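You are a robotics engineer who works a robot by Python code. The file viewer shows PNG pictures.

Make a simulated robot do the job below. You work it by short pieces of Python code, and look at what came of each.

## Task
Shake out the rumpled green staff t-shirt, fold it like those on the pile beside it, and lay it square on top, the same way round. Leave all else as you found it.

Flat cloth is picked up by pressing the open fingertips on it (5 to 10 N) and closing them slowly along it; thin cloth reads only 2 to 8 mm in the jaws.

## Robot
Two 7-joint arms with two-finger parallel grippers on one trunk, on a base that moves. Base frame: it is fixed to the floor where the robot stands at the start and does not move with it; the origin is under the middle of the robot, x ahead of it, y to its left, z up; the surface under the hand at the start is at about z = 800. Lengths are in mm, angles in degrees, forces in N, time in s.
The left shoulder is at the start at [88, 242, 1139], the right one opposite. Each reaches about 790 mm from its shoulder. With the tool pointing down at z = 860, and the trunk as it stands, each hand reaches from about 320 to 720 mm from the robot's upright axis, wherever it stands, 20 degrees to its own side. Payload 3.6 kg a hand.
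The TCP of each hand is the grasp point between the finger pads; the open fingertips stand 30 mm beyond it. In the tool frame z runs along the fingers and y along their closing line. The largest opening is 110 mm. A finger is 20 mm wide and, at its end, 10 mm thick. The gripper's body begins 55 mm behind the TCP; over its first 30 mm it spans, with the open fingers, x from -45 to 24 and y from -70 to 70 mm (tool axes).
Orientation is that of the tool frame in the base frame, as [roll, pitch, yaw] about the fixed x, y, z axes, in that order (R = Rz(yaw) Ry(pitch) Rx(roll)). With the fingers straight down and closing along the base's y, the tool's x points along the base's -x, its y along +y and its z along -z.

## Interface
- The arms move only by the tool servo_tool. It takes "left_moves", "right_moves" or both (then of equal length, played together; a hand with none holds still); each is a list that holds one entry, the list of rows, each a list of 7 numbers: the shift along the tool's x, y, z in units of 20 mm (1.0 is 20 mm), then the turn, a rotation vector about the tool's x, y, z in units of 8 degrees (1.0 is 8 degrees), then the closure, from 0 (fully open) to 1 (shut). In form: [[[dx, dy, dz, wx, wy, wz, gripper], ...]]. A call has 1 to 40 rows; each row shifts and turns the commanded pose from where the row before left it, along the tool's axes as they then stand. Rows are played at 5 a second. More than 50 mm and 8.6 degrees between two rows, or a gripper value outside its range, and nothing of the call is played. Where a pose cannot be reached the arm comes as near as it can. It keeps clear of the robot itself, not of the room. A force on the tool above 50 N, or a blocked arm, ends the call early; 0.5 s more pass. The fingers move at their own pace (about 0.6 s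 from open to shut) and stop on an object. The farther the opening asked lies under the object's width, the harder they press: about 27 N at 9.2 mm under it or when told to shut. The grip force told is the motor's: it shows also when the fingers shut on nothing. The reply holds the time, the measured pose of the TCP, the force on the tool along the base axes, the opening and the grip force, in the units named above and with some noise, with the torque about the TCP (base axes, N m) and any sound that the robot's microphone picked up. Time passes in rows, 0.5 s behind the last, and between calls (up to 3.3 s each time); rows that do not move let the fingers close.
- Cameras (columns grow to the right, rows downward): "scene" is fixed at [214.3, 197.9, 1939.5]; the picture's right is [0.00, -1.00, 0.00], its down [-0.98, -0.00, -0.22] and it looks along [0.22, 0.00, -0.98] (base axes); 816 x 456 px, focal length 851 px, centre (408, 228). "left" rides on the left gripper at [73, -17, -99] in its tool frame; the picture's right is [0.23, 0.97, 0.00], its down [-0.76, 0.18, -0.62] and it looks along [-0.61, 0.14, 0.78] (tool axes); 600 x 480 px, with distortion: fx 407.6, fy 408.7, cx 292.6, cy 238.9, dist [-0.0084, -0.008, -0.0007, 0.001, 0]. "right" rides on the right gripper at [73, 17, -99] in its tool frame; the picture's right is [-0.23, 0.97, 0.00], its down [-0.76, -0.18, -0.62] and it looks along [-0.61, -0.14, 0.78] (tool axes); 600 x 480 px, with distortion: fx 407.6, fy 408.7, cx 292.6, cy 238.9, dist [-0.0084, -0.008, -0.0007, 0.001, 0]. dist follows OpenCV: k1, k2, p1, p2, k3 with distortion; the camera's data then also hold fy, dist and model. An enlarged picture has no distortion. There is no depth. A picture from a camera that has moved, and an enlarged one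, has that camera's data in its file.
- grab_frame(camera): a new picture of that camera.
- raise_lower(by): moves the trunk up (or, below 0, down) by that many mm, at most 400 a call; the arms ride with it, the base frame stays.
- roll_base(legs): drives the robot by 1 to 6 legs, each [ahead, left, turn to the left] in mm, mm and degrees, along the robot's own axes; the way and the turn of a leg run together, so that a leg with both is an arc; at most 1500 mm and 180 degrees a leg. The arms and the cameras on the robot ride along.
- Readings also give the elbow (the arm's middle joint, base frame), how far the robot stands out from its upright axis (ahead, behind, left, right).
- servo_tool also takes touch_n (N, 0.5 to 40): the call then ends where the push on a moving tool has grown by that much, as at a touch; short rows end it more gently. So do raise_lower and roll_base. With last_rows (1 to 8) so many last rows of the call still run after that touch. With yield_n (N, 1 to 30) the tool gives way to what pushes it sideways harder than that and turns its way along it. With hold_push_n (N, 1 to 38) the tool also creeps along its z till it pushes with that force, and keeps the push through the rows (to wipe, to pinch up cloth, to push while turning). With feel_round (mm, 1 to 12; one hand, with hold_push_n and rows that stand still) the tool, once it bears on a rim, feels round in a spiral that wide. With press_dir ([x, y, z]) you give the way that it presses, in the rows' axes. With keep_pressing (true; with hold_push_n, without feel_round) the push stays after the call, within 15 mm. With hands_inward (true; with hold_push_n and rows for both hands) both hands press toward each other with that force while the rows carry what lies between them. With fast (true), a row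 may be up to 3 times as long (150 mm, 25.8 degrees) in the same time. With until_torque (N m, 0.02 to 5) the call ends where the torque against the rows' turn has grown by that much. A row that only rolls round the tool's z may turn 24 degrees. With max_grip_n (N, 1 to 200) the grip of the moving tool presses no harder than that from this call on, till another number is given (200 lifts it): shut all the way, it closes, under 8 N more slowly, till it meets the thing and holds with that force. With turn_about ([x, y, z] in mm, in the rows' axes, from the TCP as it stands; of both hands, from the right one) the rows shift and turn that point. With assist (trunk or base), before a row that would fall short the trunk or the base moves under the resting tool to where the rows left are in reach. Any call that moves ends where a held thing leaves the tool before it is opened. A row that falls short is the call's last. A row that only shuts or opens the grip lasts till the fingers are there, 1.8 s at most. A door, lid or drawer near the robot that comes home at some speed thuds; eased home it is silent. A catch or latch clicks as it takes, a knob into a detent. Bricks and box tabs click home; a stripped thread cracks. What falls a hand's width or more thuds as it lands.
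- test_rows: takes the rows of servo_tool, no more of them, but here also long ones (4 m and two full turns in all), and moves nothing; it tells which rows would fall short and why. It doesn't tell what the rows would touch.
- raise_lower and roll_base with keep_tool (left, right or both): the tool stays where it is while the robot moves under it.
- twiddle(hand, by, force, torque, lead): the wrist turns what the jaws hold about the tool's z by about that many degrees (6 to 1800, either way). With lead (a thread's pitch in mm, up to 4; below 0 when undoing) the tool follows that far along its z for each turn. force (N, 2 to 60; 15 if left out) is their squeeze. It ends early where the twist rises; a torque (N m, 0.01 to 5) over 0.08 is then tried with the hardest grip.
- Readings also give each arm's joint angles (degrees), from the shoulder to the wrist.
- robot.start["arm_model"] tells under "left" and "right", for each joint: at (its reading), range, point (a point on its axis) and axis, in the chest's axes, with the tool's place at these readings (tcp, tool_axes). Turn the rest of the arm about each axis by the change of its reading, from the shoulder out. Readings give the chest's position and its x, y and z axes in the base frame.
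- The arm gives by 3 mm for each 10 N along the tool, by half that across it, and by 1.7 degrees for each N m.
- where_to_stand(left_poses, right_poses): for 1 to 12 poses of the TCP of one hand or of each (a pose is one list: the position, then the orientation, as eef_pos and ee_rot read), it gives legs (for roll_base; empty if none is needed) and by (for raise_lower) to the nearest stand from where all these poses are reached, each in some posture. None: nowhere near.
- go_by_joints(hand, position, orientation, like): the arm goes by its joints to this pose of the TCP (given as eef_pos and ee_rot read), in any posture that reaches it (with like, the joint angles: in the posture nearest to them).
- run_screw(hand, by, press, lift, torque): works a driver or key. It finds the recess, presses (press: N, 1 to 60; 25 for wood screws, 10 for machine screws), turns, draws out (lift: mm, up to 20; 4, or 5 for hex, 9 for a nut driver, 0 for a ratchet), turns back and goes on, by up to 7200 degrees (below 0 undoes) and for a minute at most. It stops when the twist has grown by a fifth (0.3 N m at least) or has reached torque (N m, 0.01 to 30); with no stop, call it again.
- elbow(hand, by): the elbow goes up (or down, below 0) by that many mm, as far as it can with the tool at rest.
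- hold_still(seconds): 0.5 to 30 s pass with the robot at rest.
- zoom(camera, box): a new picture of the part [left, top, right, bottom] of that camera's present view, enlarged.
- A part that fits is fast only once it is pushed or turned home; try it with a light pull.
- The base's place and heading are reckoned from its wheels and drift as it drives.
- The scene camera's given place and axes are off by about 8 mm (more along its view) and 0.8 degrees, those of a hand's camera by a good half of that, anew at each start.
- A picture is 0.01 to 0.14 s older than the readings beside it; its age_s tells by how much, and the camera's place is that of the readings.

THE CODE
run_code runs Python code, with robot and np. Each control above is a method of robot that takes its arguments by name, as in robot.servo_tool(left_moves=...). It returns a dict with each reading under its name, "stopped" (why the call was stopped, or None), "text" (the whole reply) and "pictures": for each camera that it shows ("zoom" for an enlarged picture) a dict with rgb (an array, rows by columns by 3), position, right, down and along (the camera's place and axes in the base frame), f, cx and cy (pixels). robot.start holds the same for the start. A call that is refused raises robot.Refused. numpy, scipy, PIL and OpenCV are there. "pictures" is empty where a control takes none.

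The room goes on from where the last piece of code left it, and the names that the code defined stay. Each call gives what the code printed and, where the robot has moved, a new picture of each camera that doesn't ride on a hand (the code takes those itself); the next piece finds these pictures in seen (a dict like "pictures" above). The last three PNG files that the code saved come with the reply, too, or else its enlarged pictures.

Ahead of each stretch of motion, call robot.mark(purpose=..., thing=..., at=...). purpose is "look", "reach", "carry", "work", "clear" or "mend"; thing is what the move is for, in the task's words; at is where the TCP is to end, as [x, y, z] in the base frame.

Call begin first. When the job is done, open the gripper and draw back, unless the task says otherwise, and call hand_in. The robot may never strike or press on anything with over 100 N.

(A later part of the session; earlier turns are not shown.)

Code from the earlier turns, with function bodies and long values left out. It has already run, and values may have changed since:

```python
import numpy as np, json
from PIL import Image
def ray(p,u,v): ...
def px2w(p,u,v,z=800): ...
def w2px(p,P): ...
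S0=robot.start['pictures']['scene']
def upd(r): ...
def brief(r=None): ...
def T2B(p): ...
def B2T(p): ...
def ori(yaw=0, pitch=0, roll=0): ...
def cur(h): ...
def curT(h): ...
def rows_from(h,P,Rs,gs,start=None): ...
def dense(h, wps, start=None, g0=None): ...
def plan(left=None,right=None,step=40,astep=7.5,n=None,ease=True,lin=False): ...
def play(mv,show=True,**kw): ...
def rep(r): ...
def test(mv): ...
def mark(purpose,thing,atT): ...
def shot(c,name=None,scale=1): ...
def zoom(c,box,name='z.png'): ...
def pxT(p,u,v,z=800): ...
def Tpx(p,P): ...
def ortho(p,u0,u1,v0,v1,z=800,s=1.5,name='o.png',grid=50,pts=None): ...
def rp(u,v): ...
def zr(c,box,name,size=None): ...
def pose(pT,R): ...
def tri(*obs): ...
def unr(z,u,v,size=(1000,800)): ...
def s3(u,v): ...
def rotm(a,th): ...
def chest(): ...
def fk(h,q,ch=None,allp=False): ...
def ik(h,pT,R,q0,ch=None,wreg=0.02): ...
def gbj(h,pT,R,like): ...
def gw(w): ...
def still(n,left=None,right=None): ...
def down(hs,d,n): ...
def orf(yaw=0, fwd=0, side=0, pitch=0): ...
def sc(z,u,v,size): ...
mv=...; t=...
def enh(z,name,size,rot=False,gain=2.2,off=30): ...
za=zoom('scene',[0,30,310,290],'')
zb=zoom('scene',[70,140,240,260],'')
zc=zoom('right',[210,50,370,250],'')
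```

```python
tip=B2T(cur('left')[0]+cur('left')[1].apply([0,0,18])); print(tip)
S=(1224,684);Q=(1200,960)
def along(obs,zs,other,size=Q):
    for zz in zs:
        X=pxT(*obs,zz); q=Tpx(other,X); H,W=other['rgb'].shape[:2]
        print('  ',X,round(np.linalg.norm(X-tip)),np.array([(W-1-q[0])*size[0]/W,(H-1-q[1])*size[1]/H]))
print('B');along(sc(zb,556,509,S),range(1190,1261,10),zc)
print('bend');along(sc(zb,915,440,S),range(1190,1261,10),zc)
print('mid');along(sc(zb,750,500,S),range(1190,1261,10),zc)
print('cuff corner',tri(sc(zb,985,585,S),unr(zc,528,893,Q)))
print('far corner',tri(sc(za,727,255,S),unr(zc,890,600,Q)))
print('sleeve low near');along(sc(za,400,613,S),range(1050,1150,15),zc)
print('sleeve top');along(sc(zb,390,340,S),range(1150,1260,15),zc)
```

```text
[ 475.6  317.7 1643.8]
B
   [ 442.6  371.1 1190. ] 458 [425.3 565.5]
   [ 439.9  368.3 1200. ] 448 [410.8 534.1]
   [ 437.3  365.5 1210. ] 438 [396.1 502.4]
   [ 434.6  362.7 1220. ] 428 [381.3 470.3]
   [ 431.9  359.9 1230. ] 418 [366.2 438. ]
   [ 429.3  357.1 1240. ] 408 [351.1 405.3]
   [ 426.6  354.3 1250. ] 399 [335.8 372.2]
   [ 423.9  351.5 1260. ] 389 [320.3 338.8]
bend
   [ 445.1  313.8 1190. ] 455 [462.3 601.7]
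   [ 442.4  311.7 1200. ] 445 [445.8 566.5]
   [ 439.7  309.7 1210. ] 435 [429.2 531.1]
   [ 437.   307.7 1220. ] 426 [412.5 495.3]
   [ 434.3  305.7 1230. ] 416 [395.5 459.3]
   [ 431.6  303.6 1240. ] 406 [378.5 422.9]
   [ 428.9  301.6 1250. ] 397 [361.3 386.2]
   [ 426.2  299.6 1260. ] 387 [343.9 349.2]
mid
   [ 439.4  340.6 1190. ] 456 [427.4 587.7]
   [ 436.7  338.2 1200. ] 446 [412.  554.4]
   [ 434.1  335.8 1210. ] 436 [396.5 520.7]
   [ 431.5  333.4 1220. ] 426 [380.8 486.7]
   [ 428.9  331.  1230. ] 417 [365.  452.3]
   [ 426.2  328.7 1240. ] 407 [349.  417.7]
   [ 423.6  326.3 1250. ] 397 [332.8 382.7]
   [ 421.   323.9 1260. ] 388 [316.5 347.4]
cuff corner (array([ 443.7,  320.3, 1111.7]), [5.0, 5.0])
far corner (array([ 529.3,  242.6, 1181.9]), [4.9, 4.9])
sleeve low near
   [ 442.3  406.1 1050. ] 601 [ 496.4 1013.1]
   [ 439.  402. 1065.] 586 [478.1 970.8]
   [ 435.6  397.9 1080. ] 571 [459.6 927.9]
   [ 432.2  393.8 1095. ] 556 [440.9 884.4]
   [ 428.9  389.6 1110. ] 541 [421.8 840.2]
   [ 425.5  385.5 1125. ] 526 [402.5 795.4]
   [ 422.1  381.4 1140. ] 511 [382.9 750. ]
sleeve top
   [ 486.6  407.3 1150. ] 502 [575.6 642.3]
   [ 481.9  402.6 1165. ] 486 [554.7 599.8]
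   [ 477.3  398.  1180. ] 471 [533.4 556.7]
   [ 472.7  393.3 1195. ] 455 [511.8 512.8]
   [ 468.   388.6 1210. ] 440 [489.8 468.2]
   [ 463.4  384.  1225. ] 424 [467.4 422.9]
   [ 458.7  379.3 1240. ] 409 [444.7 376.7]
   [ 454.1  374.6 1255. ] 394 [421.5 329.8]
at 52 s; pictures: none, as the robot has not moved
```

```python
for L,Lo in (([555,220,1625],orf(85,25,-20)),([555,220,1625],orf(80,30,-25)),([540,200,1625],orf(80,25,-30))):
  for Rp,Ro in (([385,235,1230],ori(-12,78)),([385,235,1230],ori(0,70))):
    mv=plan(left=[([520,290,1645],orf(62,23,-15)),(L,Lo)],right=[([345,60,1265],ori(40,68)),(Rp,Ro)],step=30,astep=6.5)
    t=test(mv)
```

```text
17 rows: right hand would fall short: row 12, 13, 14, 15, 16, 17 (row 12: the arm would meet the robot's body; short by 17.0 mm and 5.0 degrees; another posture of the arm reaches the last pose; with assist the robot looks for a place from which the rows are in reach)
15 rows: right hand would fall short: row 12, 13, 14, 15 (row 12: the arm would meet the robot's body; short by 26.0 mm and 5.0 degrees; the last pose is in reach with the trunk moved by 50.0 mm; with assist the robot looks for a place from which the rows are in reach)
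17 rows: right hand would fall short: row 12, 13, 14, 15, 16, 17 (row 12: the arm would meet the robot's body; short by 17.0 mm and 5.0 degrees; another posture of the arm reaches the last pose; with assist the robot looks for a place from which the rows are in reach)
15 rows: right hand would fall short: row 12, 13, 14, 15 (row 12: the arm would meet the robot's body; short by 26.0 mm and 5.0 degrees; the last pose is in reach with the trunk moved by 50.0 mm; with assist the robot looks for a place from which the rows are in reach)
17 rows: right hand would fall short: row 12, 13, 14, 15, 16, 17 (row 12: the arm would meet the robot's body; short by 17.0 mm and 5.0 degrees; another posture of the arm reaches the last pose; with assist the robot looks for a place from which the rows are in reach)
15 rows: right hand would fall short: row 12, 13, 14, 15 (row 12: the arm would meet the robot's body; short by 26.0 mm and 5.0 degrees; the last pose is in reach with the trunk moved by 50.0 mm; with assist the robot looks for a place from which the rows are in reach)
at 52 s; pictures: scene
```

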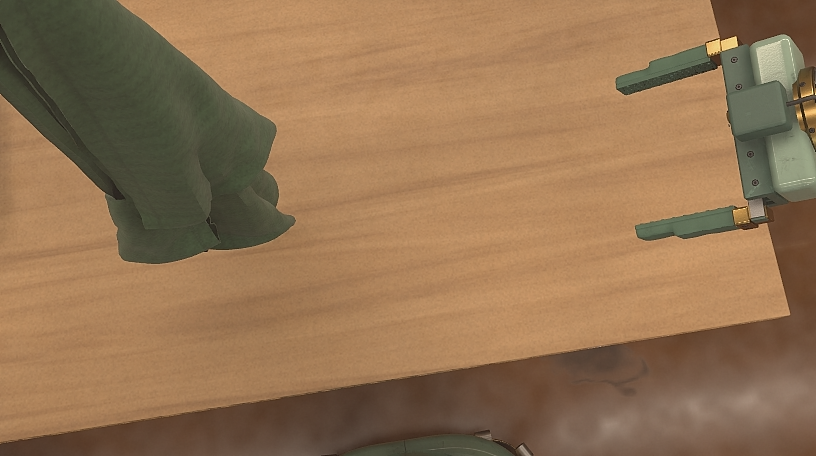

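```python
for L,Lo in (([530,100,1625],orf(85,25,-25)),([530,60,1625],orf(85,25,-30)),([510,30,1625],orf(85,20,-35))):
  for dv,Ro in ((15,ori(-12,78)),(0,ori(0,75))):
    Rp=[L[0]-165,L[1]+dv,1230]
    mv=plan(left=[([510,210,1645],orf(62,23,-17)),(L,Lo)],right=[([360,-40,1265],ori(40,68)),(Rp,Ro)],step=30,astep=6.5)
    print(L,Rp);t=test(mv)
```

```text
[530, 100, 1625] [365, 115, 1230]
17 rows: right hand would fall short: row 15, 16, 17 (row 15: the arm would meet the robot's body; short by 23.0 mm and 6.0 degrees; the last pose is in reach with the trunk moved by 50.0 mm; with assist the robot looks for a place from which the rows are in reach)
[530, 100, 1625] [365, 100, 1230]
15 rows: right hand would fall short: row 14, 15 (row 14: the arm would meet the robot's body; short by 12.0 mm and 3.0 degrees; the last pose is in reach with the trunk moved by 50.0 mm; with assist the robot looks for a place from which the rows are in reach)
[530, 60, 1625] [365, 75, 1230]
17 rows: right hand would fall short: row 16, 17 (row 16: the arm would meet the robot's body; short by 19.0 mm and 6.0 degrees; the last pose is in reach with the trunk moved by 50.0 mm; with assist the robot looks for a place from which the rows are in reach)
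[530, 60, 1625] [365, 60, 1230]
15 rows: every row is in reach
[510, 30, 1625] [345, 45, 1230]
17 rows: right hand would fall short: row 11, 12, 16 (row 11: joint 4 at its end (1 is at the shoulder); short by 3.0 mm and 2.0 degrees; the last pose is in reach with the trunk moved by 50.0 mm; with assist the robot looks for a place from which the rows are in reach)
[510, 30, 1625] [345, 30, 1230]
15 rows: right hand would fall short: row 12 (row 12: joint 4 at its end (1 is at the shoulder); short by 13.0 mm and 6.0 degrees; another posture of the arm reaches the last pose; with assist the robot looks for a place from which the rows are in reach)
at 52 s; pictures: scene
```

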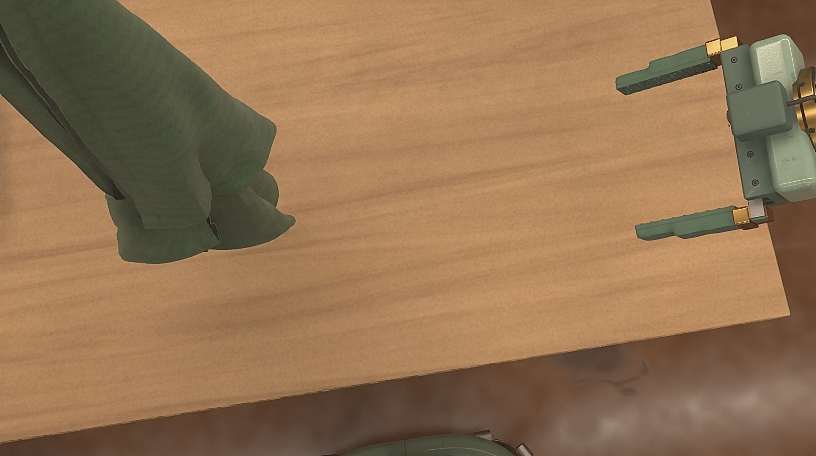

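```python
done=False
for L,Lo in (([560,100,1625],orf(85,30,-25)),([555,80,1625],orf(85,30,-28)),([545,70,1625],orf(85,28,-30))):
    Rp=[L[0]-165,L[1]-10,1225];Ro=ori(0,75)
    lw=[([520,215,1645],orf(64,25,-17)),(L,Lo)];rw=[([375,-40,1262],ori(42,66),gw(80)),(Rp,Ro,gw(55))]
    t=test(plan(left=lw+[(None,)],right=rw+[([L[0]-50,L[1]+10,1210],ori(-15,78))],step=30,astep=6.5))
    if 'every row' in t['text']:
        mark('reach','second hem corner of the t-shirt',Rp)
        r=play(plan(left=lw,right=rw,step=24,astep=5.5))
        r=upd(robot.hold_still(seconds=2.5))
        R8=shot('right','');Image.fromarray(R8['rgb'][::-1,::-1]).resize((1000,800),Image.LANCZOS).save('right.png')
        break
```

```text
19 rows: every row is in reach
t 56.1 stopped: None
  left T [ 560.1  100.4 1623.9] rot [-148.0, -22.4, -85.5] F [0.3, 0.4, -1.1] w 4.3 gf 26.9 J [130.7, -5.4, -109.3, 44.3, 147.8, -78.8, 163.3] elT [ 265.6  359.8 1682.8]
  right T [ 394.7   90.6 1224.5] rot [-179.3, 74.7, -170.1] F [0.3, -0.5, -0.6] w 54.0 gf 0.2 J [-12.2, 1.2, -34.9, 125.9, -31.7, -58.7, 53.3] elT [ -21.   -55.3 1180.9]
  > left joints allow a turn about the tool's z of: [350.0, -10.0]
  > right joints allow a turn about the tool's z of: [10.0, -360.0]
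at 60 s; pictures: scene, right.png
```

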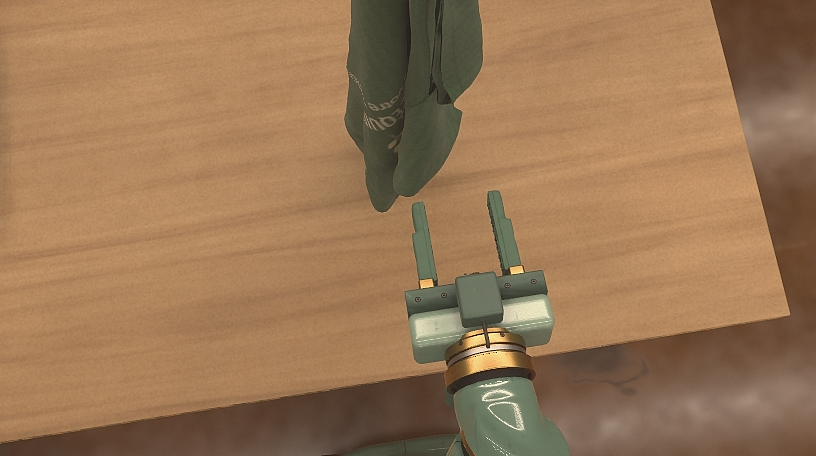

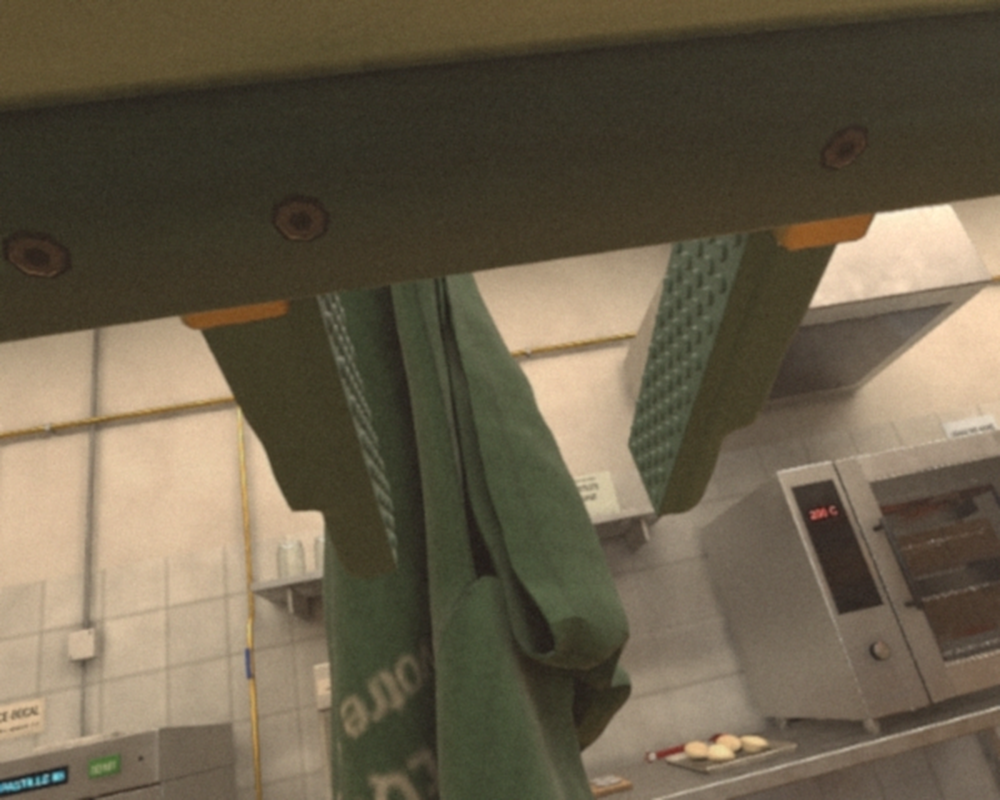

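```python
za=zoom('scene',[370,20,510,160],''); enh(za,'z1.png',(1224,684))
zc=zoom('right',[200,30,360,190],''); enh(zc,'z3.png',(1200,960),True)
```

```text
at 60 s; pictures: z1.png, z3.png
```

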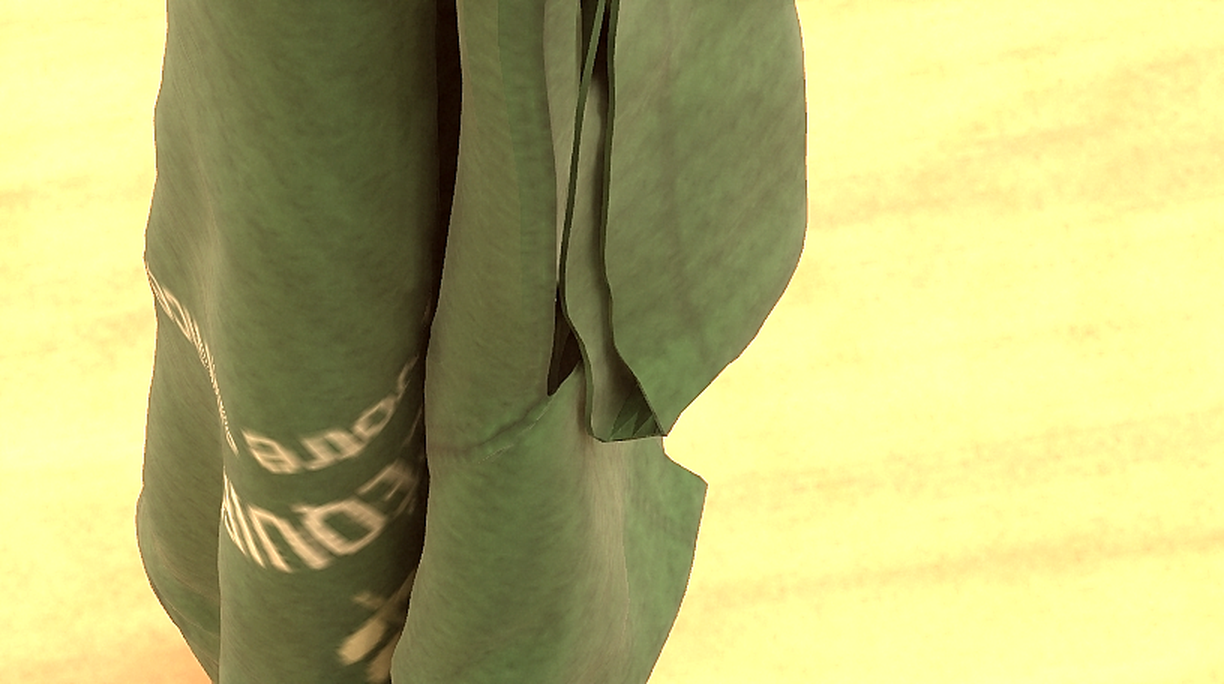

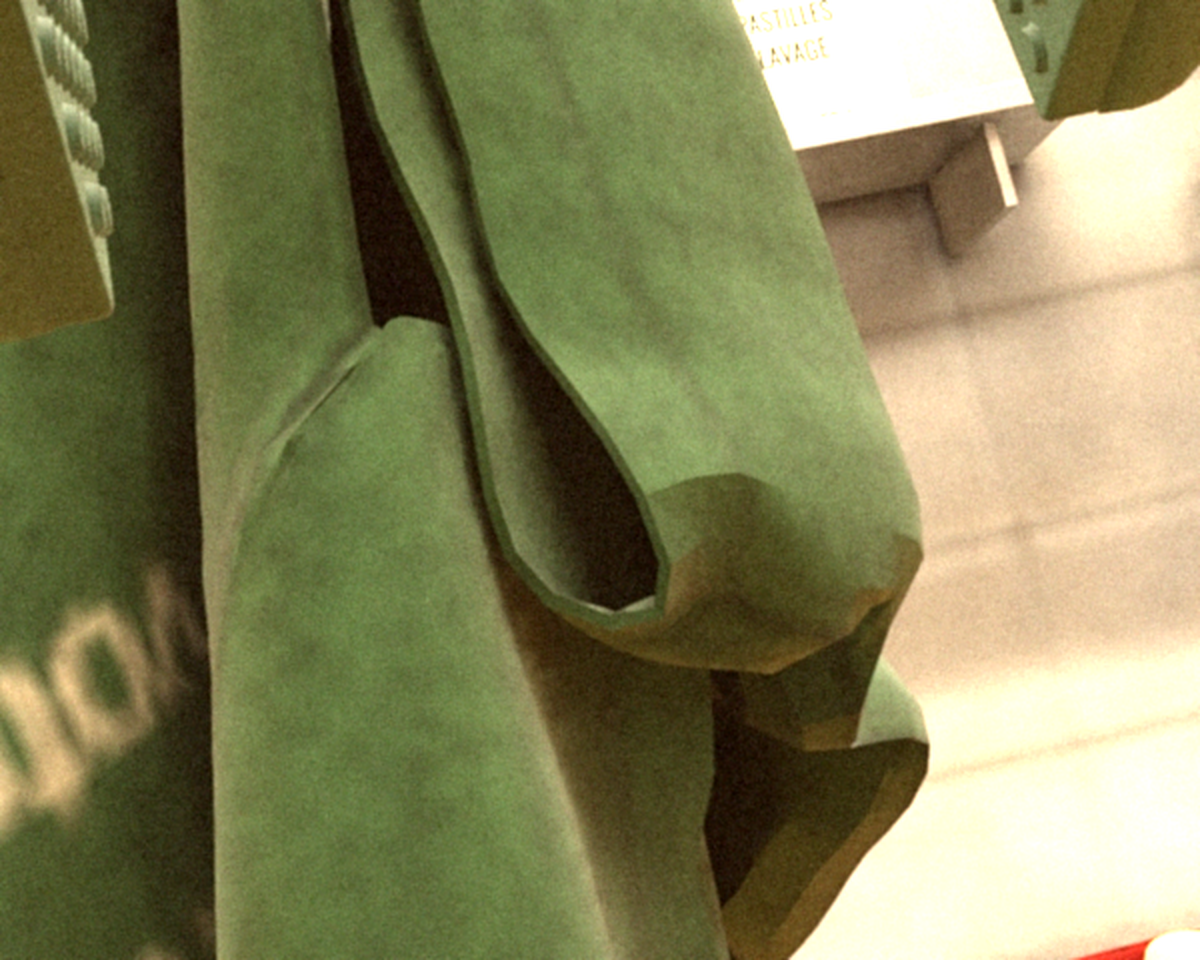

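```python
tip=B2T(cur('left')[0]+cur('left')[1].apply([0,0,18])); print(tip)
for n,a,b in (('B seam',(666,434),(662,605)),('B inner',(597,438),(512,555)),('outer edge kink',(616,350),(500,285)),('armpit',(551,394),(380,328)),('side1',(738,358),(775,670)),('side2',(800,262),(921,548)),('band',(708,360),(735,470))):
    X,e=tri(sc(za,*a,S),unr(zc,*b,Q)); print(n,X,e,round(np.linalg.norm(X-tip)))
# finger tips as seen by the scene camera against the told ones
Sx=seen['scene'] if 'scene' in seen else None
p,R=cur('right')
for s in(-1,1): print('tip',B2T(p+R.apply([0,s*32,30])),w2px(S0,p+R.apply([-5,s*32,30])))
```

```text
[ 569.    93.7 1609.9]
B seam [ 514.5   78.9 1188.2] [0.5, 0.5] 425
B inner [ 513.2   92.  1195.2] [1.2, 1.2] 418
outer edge kink [ 520.4   87.8 1220.2] [1.6, 1.6] 393
armpit [ 514.8  100.4 1217.7] [1.8, 1.8] 396
side1 [ 530.8   64.7 1180.9] [2.4, 2.4] 432
side2 [ 544.9   47.6 1188.9] [0.6, 0.6] 424
band [ 523.9   68.9 1198.9] [1.4, 1.4] 414
tip [ 423.8   58.3 1216.8] [493.4 187.5]
tip [ 423.4  122.3 1216.6] [421.1 198.8]
at 60 s; pictures: none, as the robot has not moved
```

```python
for yw in (-20,-15,-10):
    a=np.radians(yw); d=np.array([np.cos(a),np.sin(a),0]); nn=np.array([-np.sin(a),np.cos(a),0])
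    E=np.array([515,93,1218.]); Gp=E-18*nn-4*d; Pre=Gp-36*d
    t=test(plan(right=[(Pre,ori(yw,77),gw(44)),(Gp,)],step=20))
    if 'every row' in t['text']:
        print(yw,Pre,Gp)
        mark('reach','second hem corner of the t-shirt',Gp)
        r=play(plan(right=[(Pre,ori(yw,77),gw(44))],step=20,astep=5))
        za=zoom('scene',[370,20,510,160],''); enh(za,'z1.png',(1224,684))
        zc=zoom('right',[160,50,440,290],''); enh(zc,'z3.png',(1200,960),True)
        break
```

```text
7 rows: every row is in reach
-20 [ 471.3   89.8 1218. ] [ 505.1   77.5 1218. ]
t 62.9 stopped: None
  left T [ 560.1   99.8 1624.1] rot [-148.1, -22.4, -85.6] F [0.1, 0.1, -0.8] w 4.3 gf 27.5 J [130.7, -5.3, -109.4, 44.5, 147.8, -78.7, 163.3] elT [ 265.7  361.  1683.9]
  right T [ 470.7   89.9 1217.7] rot [-179.5, 77.0, 169.5] F [-0.1, -0.3, -0.8] w 43.9 gf 0.1 J [6.9, -4.0, -39.6, 103.1, -41.6, -80.3, 83.8] elT [  81.8  -26.  1186.9]
  > right joints allow a turn about the tool's z of: [0.0, -360.0]
at 64 s; pictures: scene, z1.png, z3.png
```

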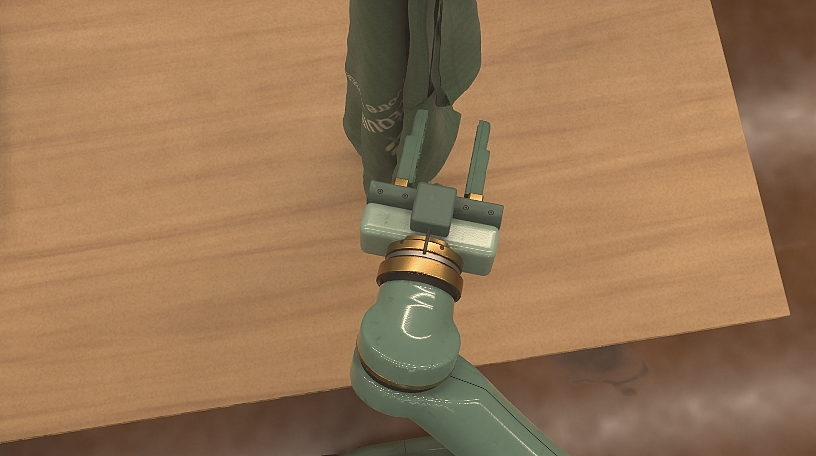

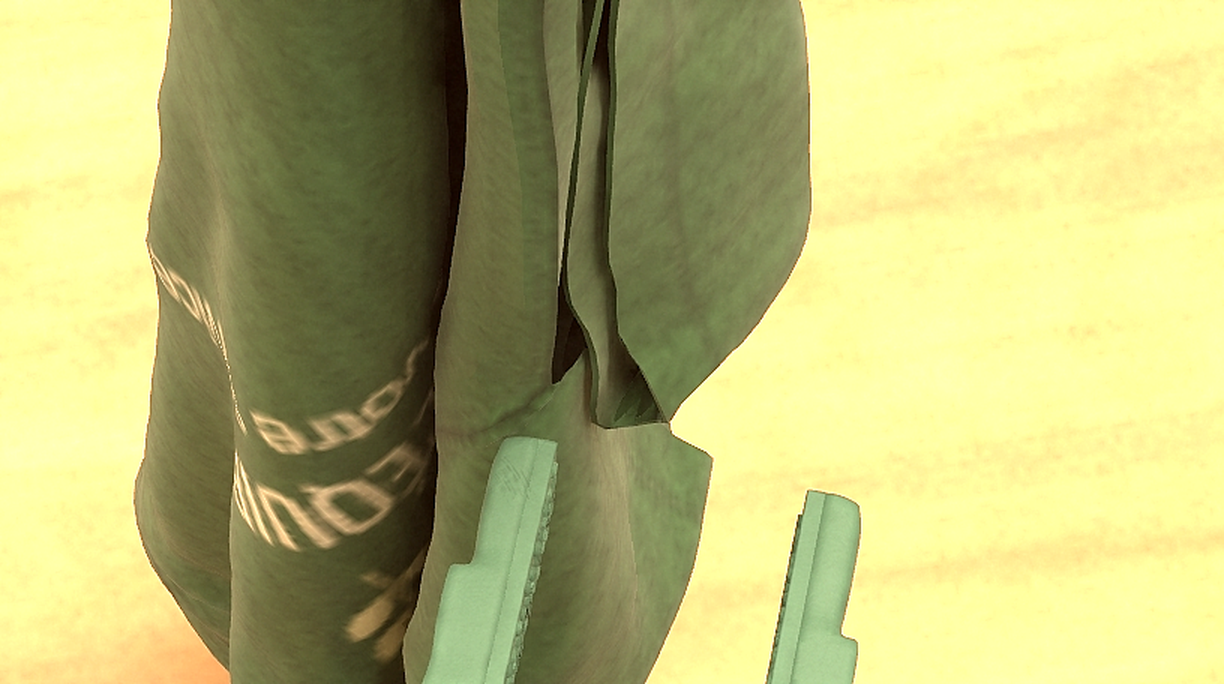

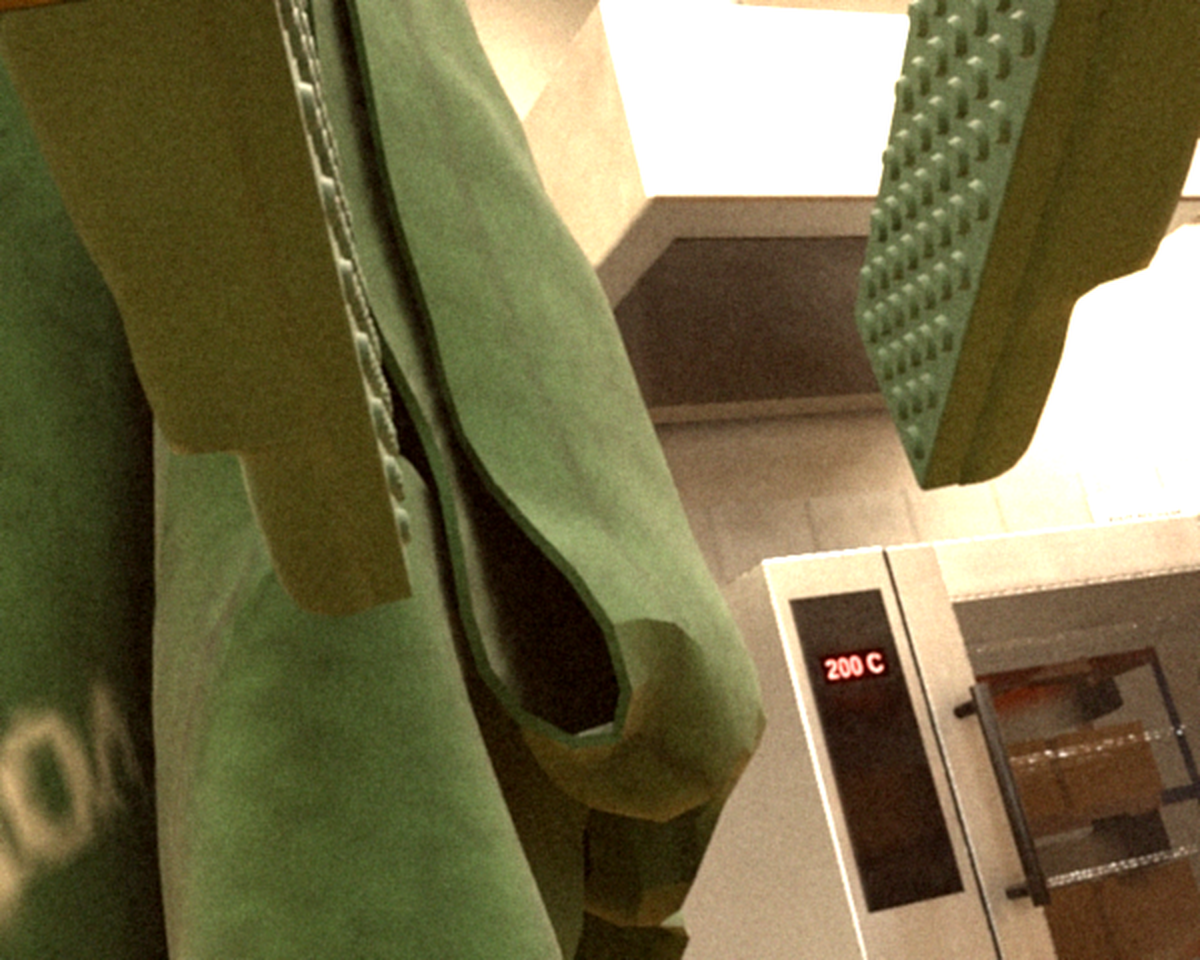

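```python
Gp2=Gp+2*nn+2*d
r=play(plan(right=[(Pre+2*nn+12*d,),(Gp2,)],step=10,lin=True))
za=zoom('scene',[370,20,510,160],''); enh(za,'z1.png',(1224,684))
zc=zoom('right',[160,50,440,290],''); enh(zc,'z3.png',(1200,960),True)
```

```text
t 65.6 stopped: None
  left T [ 560.   100.3 1624. ] rot [-148.0, -22.4, -85.6] F [0.5, 0.4, -1.2] w 4.3 gf 27.1 J [130.7, -5.2, -109.4, 44.7, 147.7, -78.6, 163.4] elT [ 265.7  361.  1683.9]
  right T [ 508.6   78.  1218.6] rot [-179.7, 77.0, 169.4] F [0.2, -0.2, -0.8] w 43.9 gf 0.0 J [12.0, -3.9, -36.2, 97.9, -39.1, -76.9, 82.6] elT [ 108.9  -28.4 1193. ]
  > right joints allow a turn about the tool's z of: [10.0, -360.0]
at 68 s; pictures: scene, z1.png, z3.png
```

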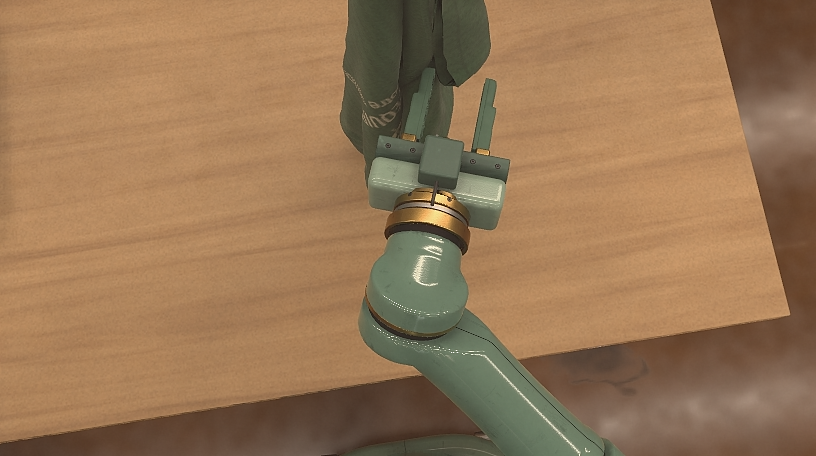

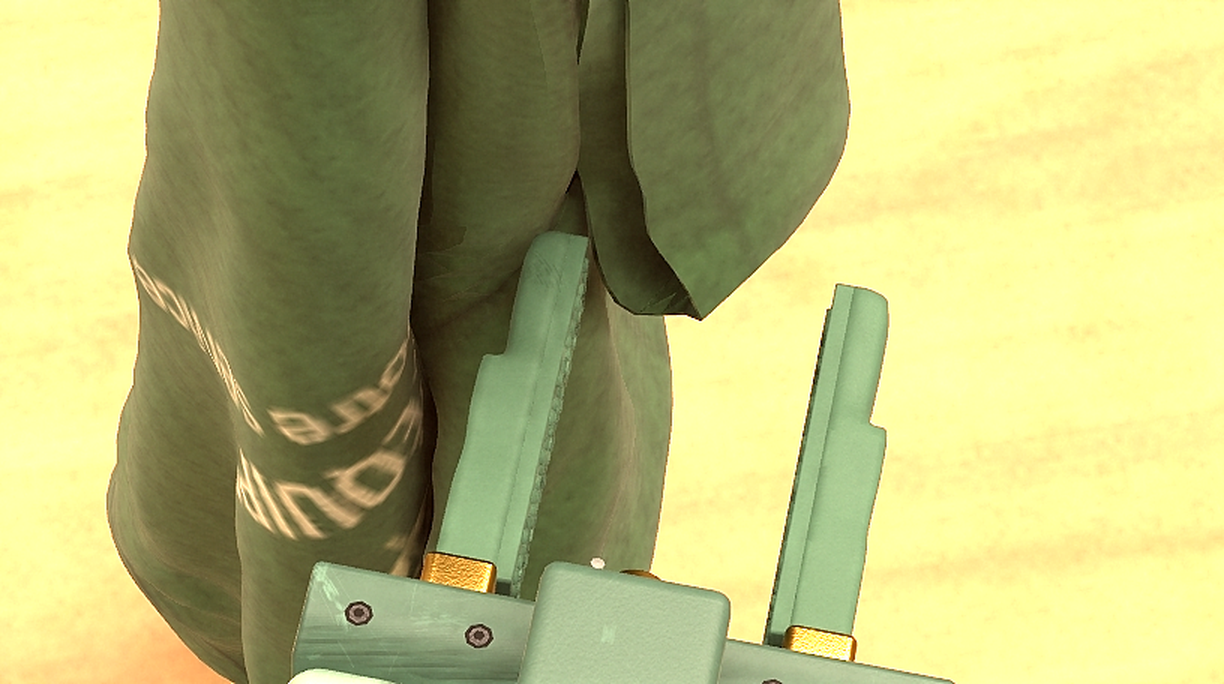

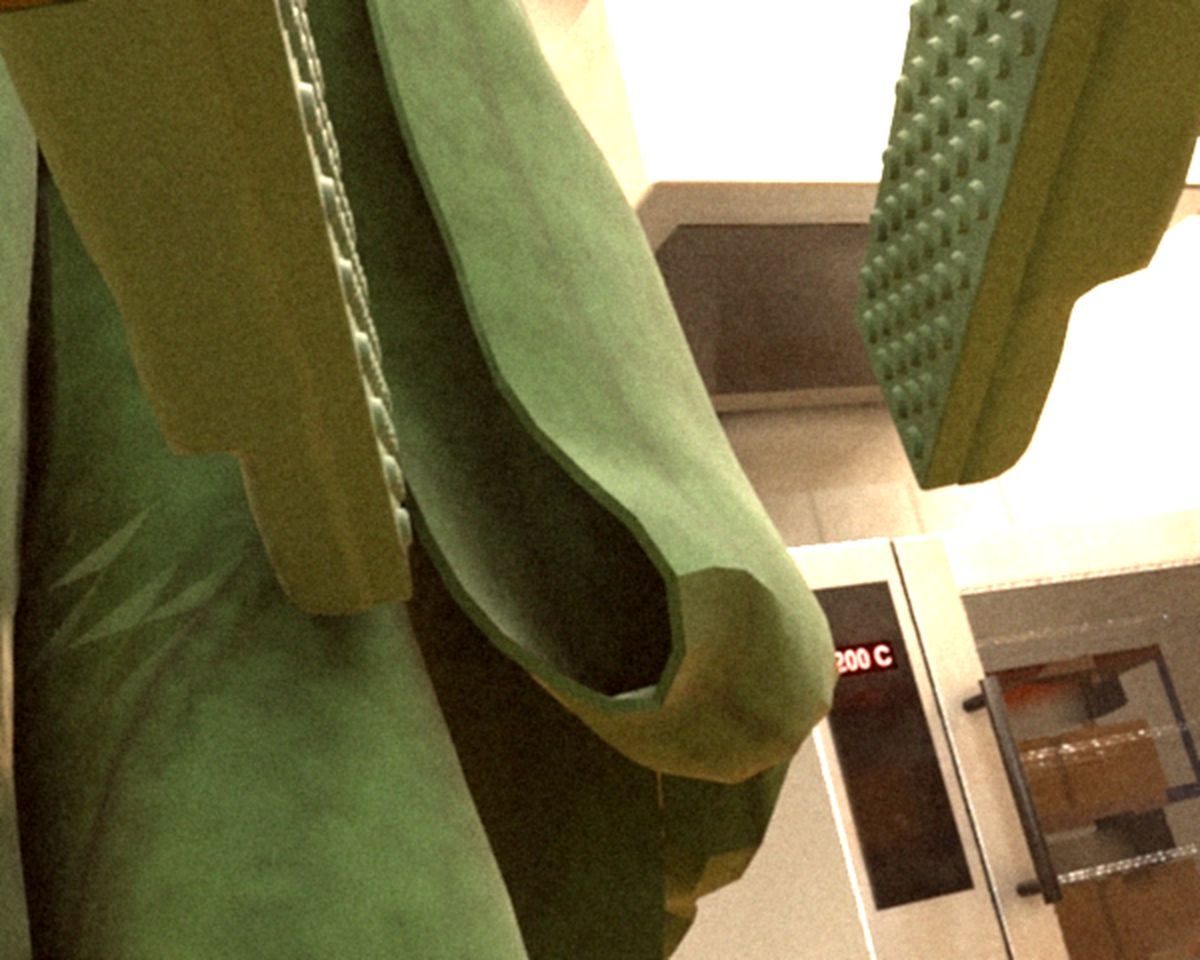

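```python
def intool(h,XT):
    p,R=cur(h); return R.inv().apply(T2B(XT)-p)
for n,a,b in (('B seam',(700,318),(662,700)),('B inner low',(640,314),(600,708)),('inner',(612,295),(510,645)),('outer kink',(650,235),(500,380)),('side2',(845,165),(833,700))):
    X,e=tri(sc(za,*a,S),unr(zc,*b,Q)); print(n,X,e,intool('right',X))
for n,a,b in (('Ltip top',(587,237),(400,420)),('Rtip top',(837,285),(860,310))):
    X,e=tri(sc(za,*a,S),unr(zc,*b,Q)); print(n,X,e,intool('right',X))
za2=zoom('scene',[370,20,510,160],''); print(np.abs(za2['rgb'].astype(float)-za['rgb']).mean())
```

```text
B seam [ 536.7   69.4 1188.9] [0.3, 0.3] [22.3  1.6 35.4]
B inner low [ 537.9   78.  1189.3] [2.7, 2.7] [22.4 10.  33.5]
inner [ 540.1   83.6 1195.9] [2.4, 2.4] [15.8 16.  32.2]
outer kink [ 541.2   78.2 1220.4] [1.4, 1.4] [-8.7 11.3 29.5]
side2 [ 563.2   36.6 1189.9] [0.3, 0.3] [ 13.3 -20.3  70.3]
Ltip top [ 543.4   88.6 1218. ] [2.3, 2.3] [-6.  21.9 28.5]
Rtip top [ 526.7   46.2 1219.4] [0.8, 0.8] [ -7.  -23.7  27. ]
3.370293329320032
at 68 s; pictures: 119_zoom.png
```

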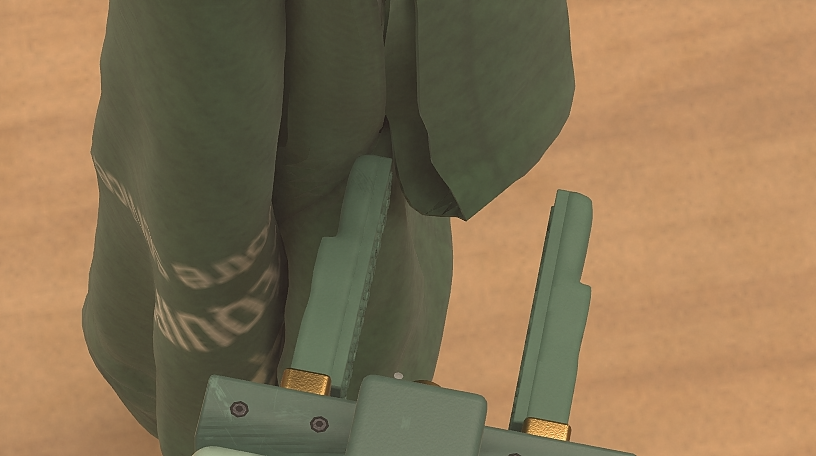

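```python
c=curT('right'); tgt=c+48*d-3*nn+np.array([0,0,-5])
mv=plan(right=[(tgt,)],step=24,ease=False); t=test(mv)
if 'every row' in t['text']:
    mark('reach','second hem corner of the t-shirt',tgt)
    r=play(mv)
    za=zoom('scene',[385,0,525,140],''); enh(za,'z1.png',(1224,684))
    zc=zoom('right',[160,50,440,290],''); enh(zc,'z3.png',(1200,960),True)
```

```text
3 rows: every row is in reach
t 68.8 stopped: None
  left T [ 560.2  100.1 1623.9] rot [-148.1, -22.4, -85.5] F [0.4, 0.4, -1.6] w 4.3 gf 27.1 J [130.7, -5.2, -109.4, 44.5, 147.8, -78.7, 163.4] elT [ 265.7  361.  1683.9]
  right T [ 552.7   58.9 1212.8] rot [-179.6, 76.9, 169.5] F [-0.1, -0.9, -0.3] w 43.9 gf 0.1 J [18.4, -2.2, -33.8, 90.2, -36.3, -72.8, 83.4] elT [ 142.7  -39.  1203. ]
  > right joints allow a turn about the tool's z of: [20.0, -350.0]
at 71 s; pictures: scene, z1.png, z3.png
```

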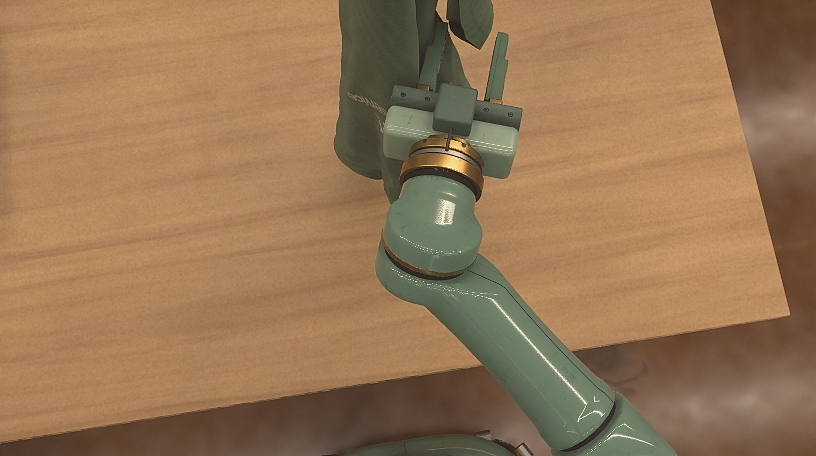

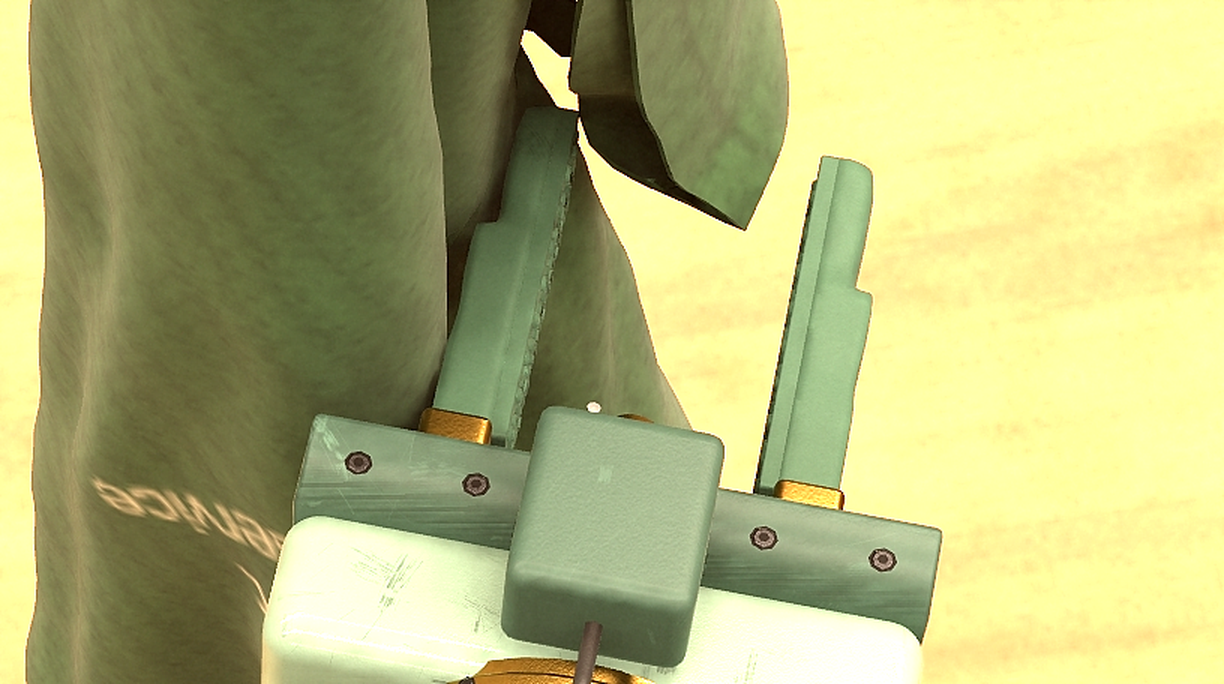

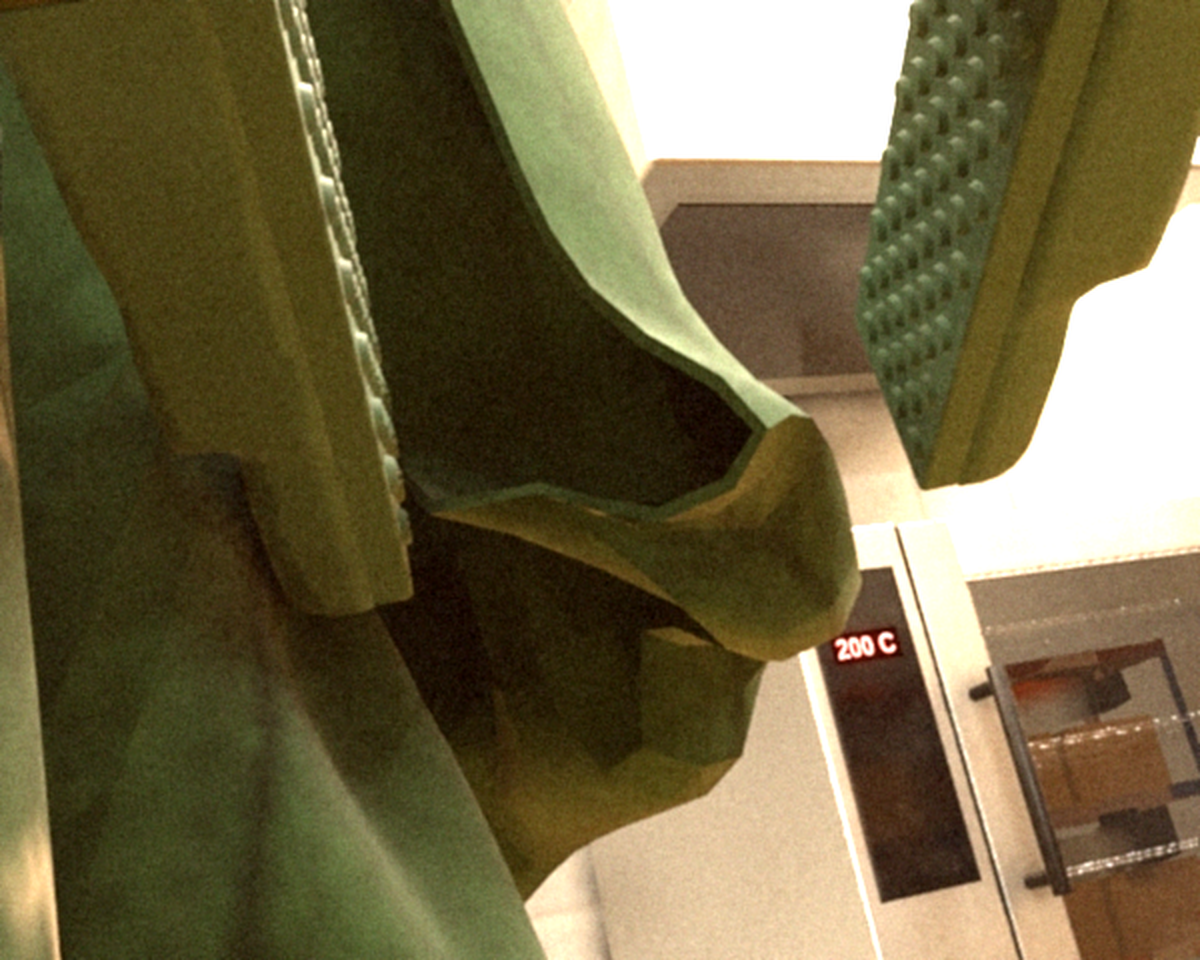

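```python
for n,a,b in (('B seam',(746,229),(760,432)),('inner',(581,135),(430,510))):
    X,e=tri(sc(za,*a,S),unr(zc,*b,Q)); print(n,X,e,intool('right',X))
r=play(still(2,right=gw(74)))
za=zoom('scene',[385,0,525,140],''); enh(za,'z1.png',(1224,684))
zc=zoom('right',[160,50,440,290],''); enh(zc,'z3.png',(1200,960),True)
```

```text
B seam [ 566.    42.7 1201.7] [0.8, 0.8] [  6.8 -10.7  20. ]
inner [ 587.6   68.2 1204.2] [2.2, 2.2] [ 1.6 20.7 30.8]
t 73.3 stopped: None
  left T [ 559.8  100.4 1624. ] rot [-148.0, -22.4, -85.6] F [0.1, 0.5, -1.3] w 4.3 gf 27.3 J [130.7, -5.2, -109.4, 44.6, 147.8, -78.7, 163.4] elT [ 265.7  361.  1683.9]
  right T [ 552.5   59.3 1213.1] rot [-179.6, 76.9, 169.5] F [0.0, -0.4, -0.3] w 74.0 gf 0.1 J [18.4, -2.2, -33.7, 90.2, -36.2, -72.8, 83.3] elT [ 142.8  -37.9 1203.1]
  > right joints allow a turn about the tool's z of: [20.0, -350.0]
at 75 s; pictures: scene, z1.png, z3.png
```

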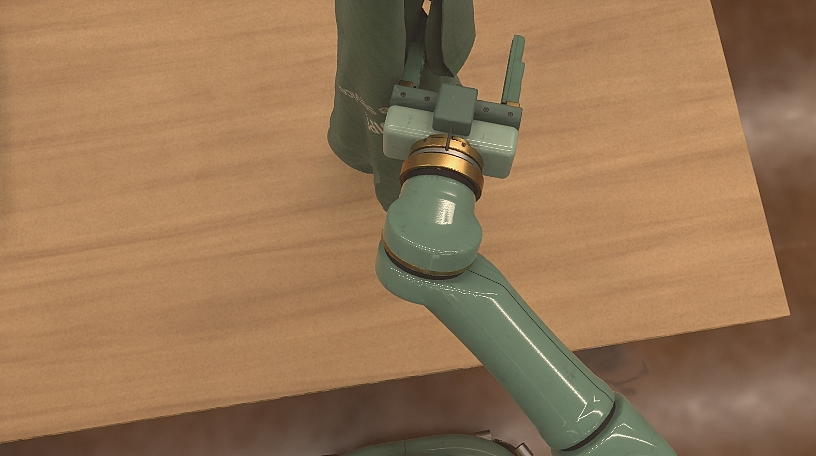

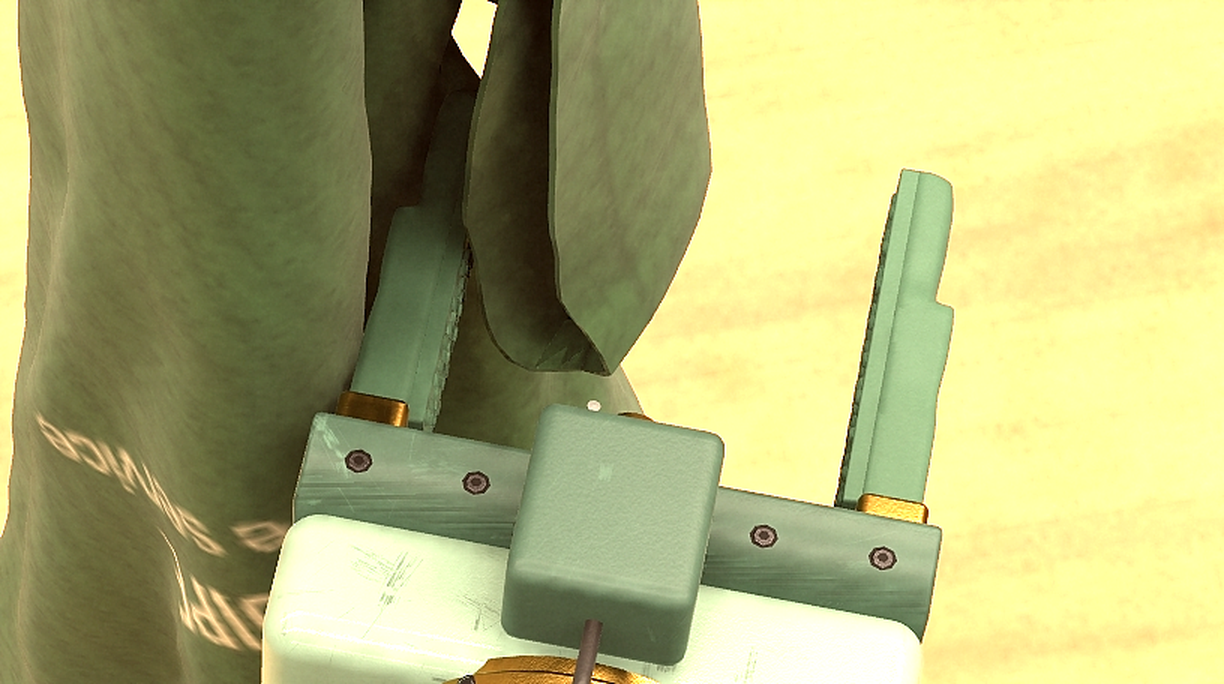

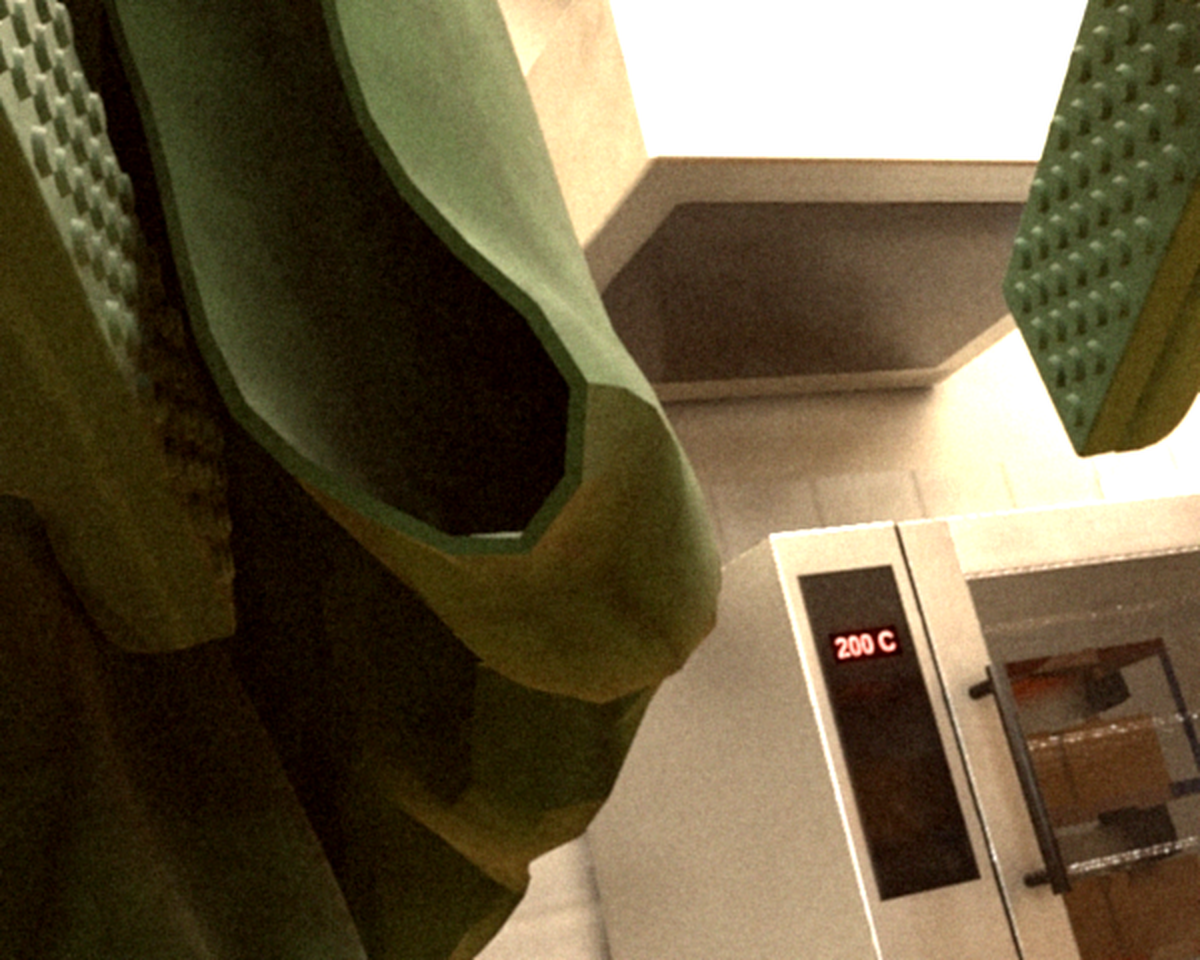

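```python
X,e=tri(sc(za,608,375,S),unr(zc,545,530,Q)); print(X,e,intool('right',X))
mv=still(4,right=1.0); mv['right_moves'][0].append([0,0,0,0,0,0,1.0])
r=play(mv)
za=zoom('scene',[385,0,525,140],''); enh(za,'z1.png',(1224,684))
zc=zoom('right',[160,50,440,290],''); enh(zc,'z3.png',(1200,960),True)
```

```text
[ 545.5   72.4 1189.7] [1.0, 1.0] [25.3  9.9 -5.5]
t 86.2 stopped: None
  left T [ 559.9  100.3 1624. ] rot [-148.1, -22.4, -85.6] F [0.4, 0.4, -1.4] w 4.3 gf 27.3 J [130.7, -5.2, -109.4, 44.6, 147.8, -78.7, 163.4] elT [ 265.7  361.  1683.9]
  right T [ 552.5   59.4 1213.1] rot [-179.7, 77.2, 169.4] F [0.2, -0.5, -0.4] w 3.1 gf 8.6 J [18.3, -2.2, -33.9, 90.1, -36.7, -72.6, 83.7] elT [ 142.6  -38.8 1203.1]
  > right joints allow a turn about the tool's z of: [20.0, -350.0]
at 86 s; pictures: scene, z1.png, z3.png
```

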